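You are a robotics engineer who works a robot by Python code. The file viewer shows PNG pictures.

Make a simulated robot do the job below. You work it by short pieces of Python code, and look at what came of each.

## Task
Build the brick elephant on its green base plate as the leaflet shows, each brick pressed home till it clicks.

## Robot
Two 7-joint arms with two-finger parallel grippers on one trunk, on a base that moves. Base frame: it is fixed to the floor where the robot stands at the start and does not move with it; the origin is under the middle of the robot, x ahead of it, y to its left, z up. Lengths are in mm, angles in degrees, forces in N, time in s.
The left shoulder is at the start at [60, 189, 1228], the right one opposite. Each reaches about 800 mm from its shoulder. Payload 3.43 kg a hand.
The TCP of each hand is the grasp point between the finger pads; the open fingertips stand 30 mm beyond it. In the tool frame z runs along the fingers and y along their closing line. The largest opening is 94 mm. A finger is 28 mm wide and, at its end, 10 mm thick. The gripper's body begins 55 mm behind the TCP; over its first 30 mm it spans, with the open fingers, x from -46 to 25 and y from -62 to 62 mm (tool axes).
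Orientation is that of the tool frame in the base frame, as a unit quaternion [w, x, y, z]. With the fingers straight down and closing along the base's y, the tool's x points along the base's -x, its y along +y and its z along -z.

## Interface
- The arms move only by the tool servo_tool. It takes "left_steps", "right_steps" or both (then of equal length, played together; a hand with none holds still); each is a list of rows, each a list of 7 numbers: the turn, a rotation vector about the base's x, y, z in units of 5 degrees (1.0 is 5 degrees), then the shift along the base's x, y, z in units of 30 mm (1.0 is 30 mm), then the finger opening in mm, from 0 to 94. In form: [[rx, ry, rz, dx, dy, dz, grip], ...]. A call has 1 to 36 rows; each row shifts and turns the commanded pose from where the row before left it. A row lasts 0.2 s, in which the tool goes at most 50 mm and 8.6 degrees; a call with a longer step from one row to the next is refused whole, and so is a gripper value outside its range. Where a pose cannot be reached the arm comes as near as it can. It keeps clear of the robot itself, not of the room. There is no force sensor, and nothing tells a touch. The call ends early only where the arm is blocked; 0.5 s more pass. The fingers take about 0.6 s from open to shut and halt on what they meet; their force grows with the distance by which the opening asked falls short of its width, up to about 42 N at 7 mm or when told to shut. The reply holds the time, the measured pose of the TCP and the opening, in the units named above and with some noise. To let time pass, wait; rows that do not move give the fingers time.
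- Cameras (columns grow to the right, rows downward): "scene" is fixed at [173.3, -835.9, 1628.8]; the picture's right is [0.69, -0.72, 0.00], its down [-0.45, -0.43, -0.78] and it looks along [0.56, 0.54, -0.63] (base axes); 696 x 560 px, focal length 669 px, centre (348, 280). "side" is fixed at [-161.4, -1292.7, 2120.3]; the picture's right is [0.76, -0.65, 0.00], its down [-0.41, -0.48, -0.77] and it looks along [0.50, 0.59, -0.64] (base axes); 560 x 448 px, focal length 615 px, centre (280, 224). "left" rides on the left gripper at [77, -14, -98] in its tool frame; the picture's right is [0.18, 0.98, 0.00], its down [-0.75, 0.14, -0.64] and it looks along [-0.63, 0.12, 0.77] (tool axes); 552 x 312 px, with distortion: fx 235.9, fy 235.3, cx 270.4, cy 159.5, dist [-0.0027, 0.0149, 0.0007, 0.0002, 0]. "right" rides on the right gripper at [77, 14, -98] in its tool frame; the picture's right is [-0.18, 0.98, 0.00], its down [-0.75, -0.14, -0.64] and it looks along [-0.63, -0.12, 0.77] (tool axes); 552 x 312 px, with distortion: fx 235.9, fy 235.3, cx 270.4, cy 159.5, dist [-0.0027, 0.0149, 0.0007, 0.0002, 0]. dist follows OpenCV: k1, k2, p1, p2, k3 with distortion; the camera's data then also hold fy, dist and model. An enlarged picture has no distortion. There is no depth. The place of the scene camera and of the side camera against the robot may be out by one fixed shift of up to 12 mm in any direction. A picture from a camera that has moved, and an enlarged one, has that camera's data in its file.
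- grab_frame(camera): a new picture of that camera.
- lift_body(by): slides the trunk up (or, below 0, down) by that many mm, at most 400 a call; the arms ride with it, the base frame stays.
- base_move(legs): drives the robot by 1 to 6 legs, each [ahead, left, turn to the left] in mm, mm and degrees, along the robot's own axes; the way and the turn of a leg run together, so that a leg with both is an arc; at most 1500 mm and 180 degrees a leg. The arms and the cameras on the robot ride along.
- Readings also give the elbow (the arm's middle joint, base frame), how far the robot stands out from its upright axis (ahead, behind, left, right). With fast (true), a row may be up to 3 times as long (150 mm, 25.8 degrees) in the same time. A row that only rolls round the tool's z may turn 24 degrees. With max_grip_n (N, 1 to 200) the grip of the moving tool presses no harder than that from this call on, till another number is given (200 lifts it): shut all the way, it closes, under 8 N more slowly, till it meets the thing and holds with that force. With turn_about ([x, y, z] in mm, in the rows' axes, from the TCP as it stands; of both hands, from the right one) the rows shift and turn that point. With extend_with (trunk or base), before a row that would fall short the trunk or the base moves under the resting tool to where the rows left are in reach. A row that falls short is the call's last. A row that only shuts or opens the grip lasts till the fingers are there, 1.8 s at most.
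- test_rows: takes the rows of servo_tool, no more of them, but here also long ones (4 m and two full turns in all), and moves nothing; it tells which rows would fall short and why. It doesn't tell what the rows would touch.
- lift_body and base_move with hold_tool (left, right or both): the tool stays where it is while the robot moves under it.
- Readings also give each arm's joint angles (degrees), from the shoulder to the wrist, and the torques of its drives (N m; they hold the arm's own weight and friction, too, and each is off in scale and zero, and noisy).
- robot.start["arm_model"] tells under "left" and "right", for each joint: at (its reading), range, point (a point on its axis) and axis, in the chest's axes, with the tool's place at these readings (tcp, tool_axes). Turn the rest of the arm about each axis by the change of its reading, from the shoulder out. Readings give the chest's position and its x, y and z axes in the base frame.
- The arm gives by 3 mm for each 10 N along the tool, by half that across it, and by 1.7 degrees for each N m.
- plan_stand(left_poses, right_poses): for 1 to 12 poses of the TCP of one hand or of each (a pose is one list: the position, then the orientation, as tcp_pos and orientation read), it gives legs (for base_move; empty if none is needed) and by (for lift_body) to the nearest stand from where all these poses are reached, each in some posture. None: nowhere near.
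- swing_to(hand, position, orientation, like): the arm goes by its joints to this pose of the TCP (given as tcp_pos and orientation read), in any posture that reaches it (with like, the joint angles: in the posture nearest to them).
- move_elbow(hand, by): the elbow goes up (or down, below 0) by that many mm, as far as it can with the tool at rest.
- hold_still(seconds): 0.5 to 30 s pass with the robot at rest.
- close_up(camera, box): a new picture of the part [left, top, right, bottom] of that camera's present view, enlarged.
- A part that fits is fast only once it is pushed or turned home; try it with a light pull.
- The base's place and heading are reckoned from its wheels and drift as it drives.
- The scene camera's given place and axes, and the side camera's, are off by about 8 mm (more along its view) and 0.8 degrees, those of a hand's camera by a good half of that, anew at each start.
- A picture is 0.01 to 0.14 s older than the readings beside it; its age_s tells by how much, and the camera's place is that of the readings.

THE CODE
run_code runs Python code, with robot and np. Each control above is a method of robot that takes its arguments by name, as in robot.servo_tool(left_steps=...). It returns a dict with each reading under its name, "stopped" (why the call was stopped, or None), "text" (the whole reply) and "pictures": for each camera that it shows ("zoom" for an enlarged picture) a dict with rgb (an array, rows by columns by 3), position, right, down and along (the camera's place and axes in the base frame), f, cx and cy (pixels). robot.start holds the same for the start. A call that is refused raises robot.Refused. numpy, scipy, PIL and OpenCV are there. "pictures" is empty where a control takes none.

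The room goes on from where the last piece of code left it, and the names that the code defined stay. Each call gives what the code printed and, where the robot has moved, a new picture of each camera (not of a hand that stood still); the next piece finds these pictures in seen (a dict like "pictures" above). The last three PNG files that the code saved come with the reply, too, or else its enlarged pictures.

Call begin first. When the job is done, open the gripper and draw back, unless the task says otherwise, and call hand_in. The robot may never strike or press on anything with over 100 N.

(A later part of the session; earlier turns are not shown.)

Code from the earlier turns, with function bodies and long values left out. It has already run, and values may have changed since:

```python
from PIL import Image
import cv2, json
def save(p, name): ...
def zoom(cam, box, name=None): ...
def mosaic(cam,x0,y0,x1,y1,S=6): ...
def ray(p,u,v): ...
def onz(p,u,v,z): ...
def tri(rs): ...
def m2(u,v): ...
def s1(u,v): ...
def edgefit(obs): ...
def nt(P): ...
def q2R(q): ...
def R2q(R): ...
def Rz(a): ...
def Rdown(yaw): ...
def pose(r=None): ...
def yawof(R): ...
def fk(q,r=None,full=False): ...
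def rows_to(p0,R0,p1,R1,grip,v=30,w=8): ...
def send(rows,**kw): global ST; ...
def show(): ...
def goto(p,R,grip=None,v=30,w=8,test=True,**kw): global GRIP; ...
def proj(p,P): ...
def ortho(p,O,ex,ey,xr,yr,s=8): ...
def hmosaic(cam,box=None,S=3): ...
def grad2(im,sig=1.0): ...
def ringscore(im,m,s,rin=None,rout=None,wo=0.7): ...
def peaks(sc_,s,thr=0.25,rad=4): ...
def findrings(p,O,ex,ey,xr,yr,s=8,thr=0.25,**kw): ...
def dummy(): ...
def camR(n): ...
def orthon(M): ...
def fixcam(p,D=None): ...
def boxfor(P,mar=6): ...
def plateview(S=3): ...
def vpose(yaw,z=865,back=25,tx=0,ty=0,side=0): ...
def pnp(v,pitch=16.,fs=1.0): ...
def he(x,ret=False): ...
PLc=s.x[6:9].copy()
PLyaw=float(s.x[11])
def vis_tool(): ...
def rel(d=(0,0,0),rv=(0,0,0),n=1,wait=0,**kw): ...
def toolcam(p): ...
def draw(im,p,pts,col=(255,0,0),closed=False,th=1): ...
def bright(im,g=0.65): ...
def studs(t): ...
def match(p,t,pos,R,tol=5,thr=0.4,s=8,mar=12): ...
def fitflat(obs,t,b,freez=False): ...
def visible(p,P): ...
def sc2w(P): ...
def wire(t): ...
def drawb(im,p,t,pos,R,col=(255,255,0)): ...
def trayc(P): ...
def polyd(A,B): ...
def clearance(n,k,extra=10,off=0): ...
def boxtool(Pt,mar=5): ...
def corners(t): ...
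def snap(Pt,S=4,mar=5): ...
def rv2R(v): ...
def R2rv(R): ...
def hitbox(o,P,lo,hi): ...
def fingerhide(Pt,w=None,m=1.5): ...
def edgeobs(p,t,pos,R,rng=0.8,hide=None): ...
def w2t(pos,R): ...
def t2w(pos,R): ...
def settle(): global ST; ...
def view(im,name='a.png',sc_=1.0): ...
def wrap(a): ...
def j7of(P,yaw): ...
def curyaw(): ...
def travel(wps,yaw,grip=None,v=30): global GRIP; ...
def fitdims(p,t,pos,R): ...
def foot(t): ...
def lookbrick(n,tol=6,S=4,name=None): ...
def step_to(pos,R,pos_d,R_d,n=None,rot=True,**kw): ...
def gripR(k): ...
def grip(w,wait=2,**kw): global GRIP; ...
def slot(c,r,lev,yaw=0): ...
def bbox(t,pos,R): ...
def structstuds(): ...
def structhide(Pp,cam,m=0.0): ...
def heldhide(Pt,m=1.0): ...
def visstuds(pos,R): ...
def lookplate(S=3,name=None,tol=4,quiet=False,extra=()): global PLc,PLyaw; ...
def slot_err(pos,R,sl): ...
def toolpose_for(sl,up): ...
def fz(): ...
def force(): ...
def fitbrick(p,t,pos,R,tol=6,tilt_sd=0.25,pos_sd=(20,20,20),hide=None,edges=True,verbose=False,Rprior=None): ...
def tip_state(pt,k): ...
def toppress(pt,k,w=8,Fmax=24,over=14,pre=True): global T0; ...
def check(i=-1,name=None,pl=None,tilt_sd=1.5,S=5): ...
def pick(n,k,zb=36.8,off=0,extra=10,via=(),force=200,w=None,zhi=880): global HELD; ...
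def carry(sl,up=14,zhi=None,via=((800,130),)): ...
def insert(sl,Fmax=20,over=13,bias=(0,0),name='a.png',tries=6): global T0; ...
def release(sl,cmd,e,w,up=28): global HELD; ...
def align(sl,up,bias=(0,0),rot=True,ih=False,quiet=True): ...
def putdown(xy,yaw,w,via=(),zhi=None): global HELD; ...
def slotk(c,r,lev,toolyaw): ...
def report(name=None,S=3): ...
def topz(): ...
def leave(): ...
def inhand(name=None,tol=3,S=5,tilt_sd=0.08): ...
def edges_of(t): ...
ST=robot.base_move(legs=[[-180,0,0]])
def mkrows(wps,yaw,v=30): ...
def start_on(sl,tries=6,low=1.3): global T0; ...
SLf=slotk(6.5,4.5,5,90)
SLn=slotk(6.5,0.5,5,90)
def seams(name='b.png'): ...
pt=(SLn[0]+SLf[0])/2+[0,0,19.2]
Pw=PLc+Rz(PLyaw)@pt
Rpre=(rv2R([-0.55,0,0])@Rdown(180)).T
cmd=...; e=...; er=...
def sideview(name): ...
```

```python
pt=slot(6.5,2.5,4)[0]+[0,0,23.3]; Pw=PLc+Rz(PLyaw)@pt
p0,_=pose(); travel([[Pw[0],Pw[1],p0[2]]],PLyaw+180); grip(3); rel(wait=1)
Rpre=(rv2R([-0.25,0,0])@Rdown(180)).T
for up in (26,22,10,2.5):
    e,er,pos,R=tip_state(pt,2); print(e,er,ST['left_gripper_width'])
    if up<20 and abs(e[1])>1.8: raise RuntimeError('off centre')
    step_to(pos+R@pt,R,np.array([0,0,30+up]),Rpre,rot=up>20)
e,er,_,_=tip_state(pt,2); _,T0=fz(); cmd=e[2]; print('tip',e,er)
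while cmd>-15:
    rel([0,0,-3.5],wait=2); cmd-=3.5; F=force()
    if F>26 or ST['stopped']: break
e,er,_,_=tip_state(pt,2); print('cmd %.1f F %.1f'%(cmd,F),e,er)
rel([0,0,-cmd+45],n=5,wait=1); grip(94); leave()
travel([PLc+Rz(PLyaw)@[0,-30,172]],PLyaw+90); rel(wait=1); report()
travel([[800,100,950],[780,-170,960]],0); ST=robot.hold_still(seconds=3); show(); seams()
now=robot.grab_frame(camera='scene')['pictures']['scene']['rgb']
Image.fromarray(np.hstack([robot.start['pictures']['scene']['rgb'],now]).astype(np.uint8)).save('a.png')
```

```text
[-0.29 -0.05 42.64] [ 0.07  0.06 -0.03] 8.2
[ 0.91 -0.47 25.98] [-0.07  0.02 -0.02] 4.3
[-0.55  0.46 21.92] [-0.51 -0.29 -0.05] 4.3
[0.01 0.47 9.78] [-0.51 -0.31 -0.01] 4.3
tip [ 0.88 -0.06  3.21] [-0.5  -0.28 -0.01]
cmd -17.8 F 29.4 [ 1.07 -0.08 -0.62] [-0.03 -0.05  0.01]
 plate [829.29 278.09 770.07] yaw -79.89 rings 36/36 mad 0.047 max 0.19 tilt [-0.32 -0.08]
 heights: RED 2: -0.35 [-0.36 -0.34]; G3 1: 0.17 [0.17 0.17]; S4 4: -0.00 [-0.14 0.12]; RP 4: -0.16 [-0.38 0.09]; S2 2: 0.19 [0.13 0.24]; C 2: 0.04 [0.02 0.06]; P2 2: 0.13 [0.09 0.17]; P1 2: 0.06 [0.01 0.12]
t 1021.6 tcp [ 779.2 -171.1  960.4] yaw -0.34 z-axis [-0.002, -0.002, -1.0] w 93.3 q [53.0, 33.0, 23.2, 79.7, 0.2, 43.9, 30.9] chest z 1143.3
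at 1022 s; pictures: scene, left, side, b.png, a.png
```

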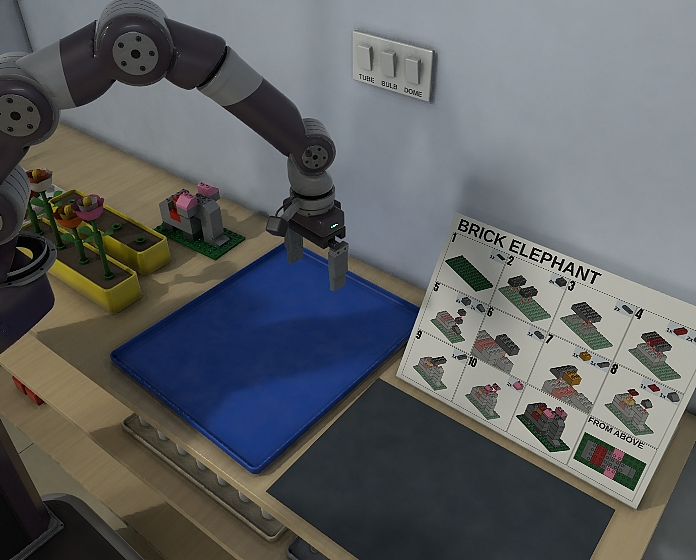

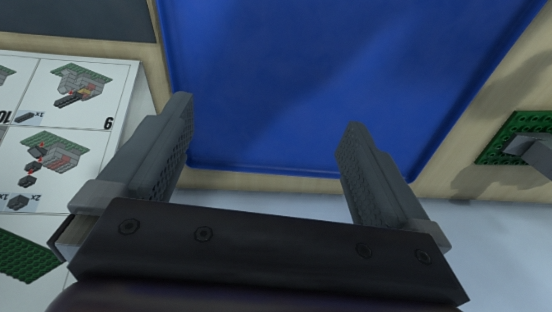

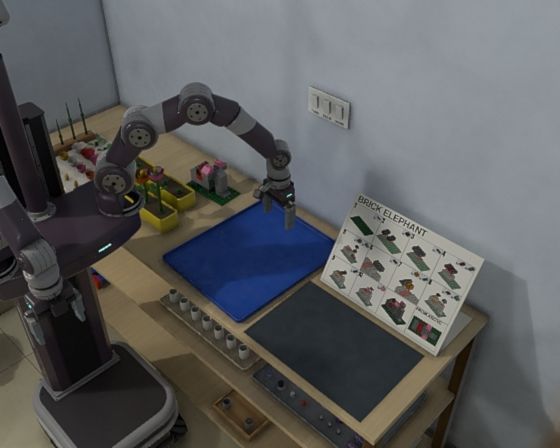

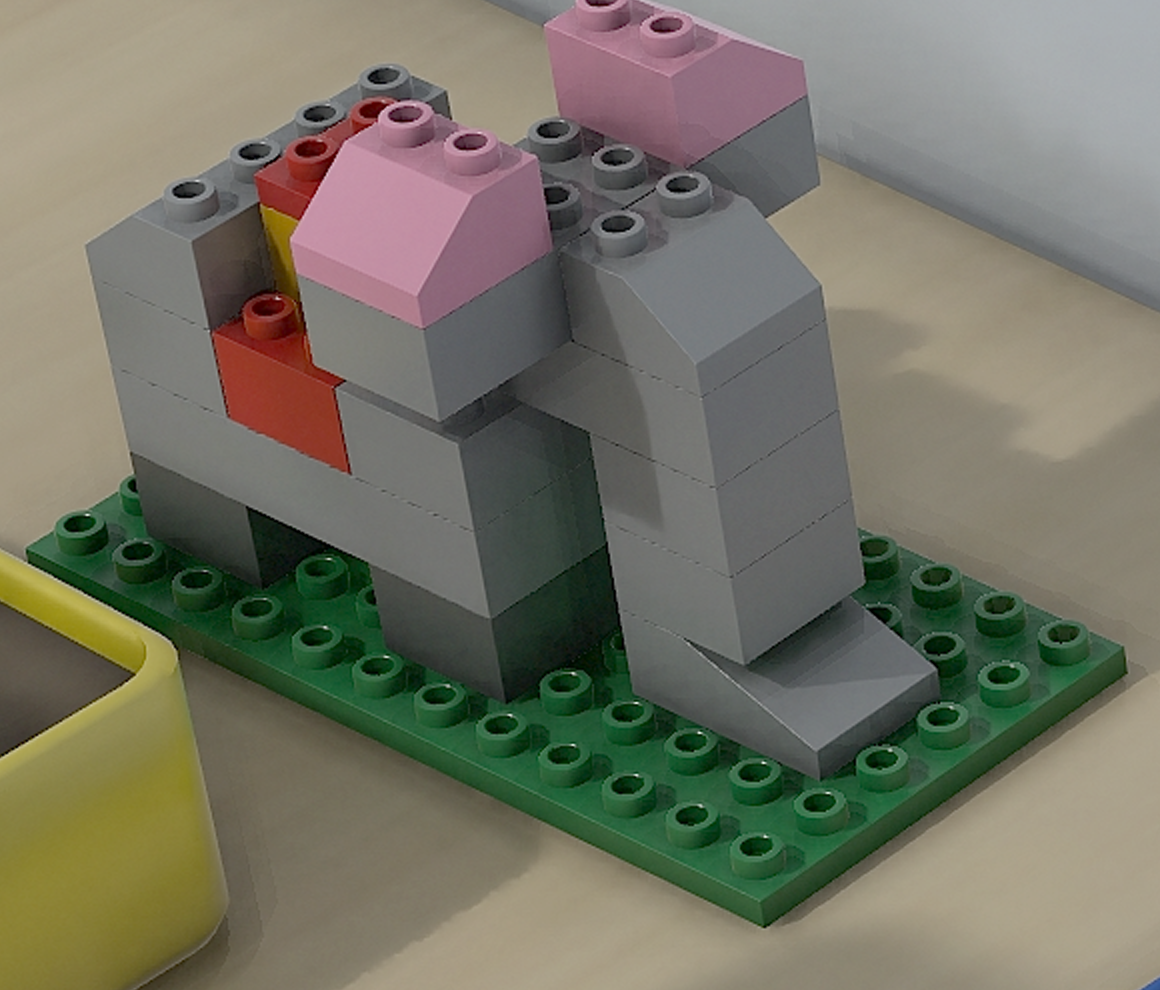

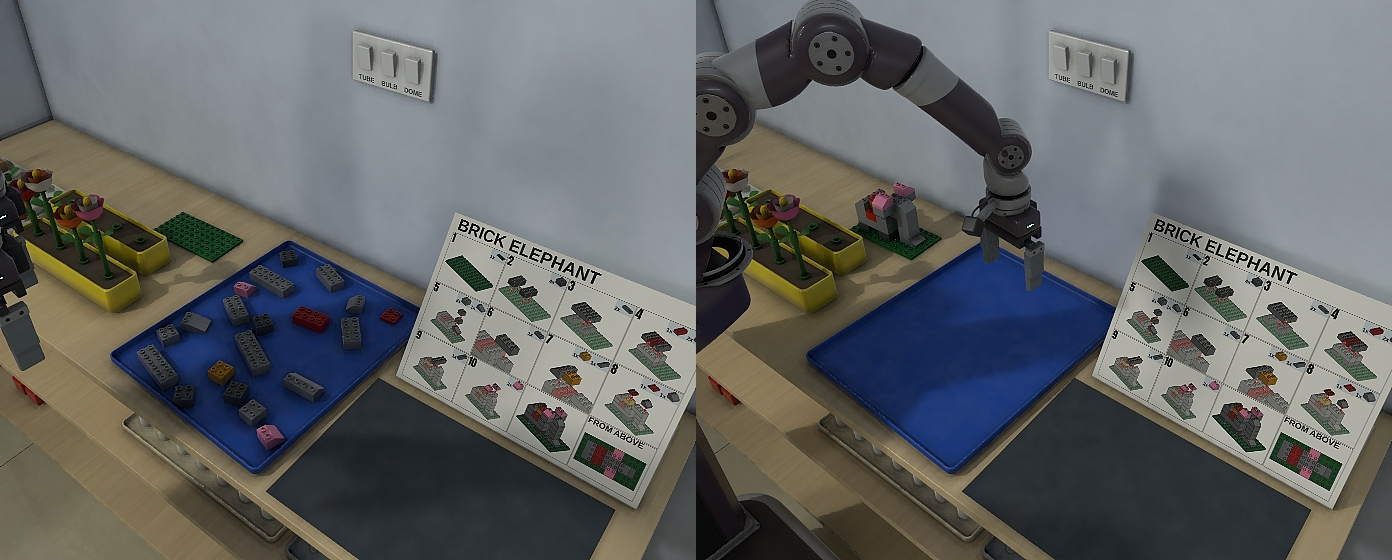

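Request:
hand_in()

```text
Handed in.
```

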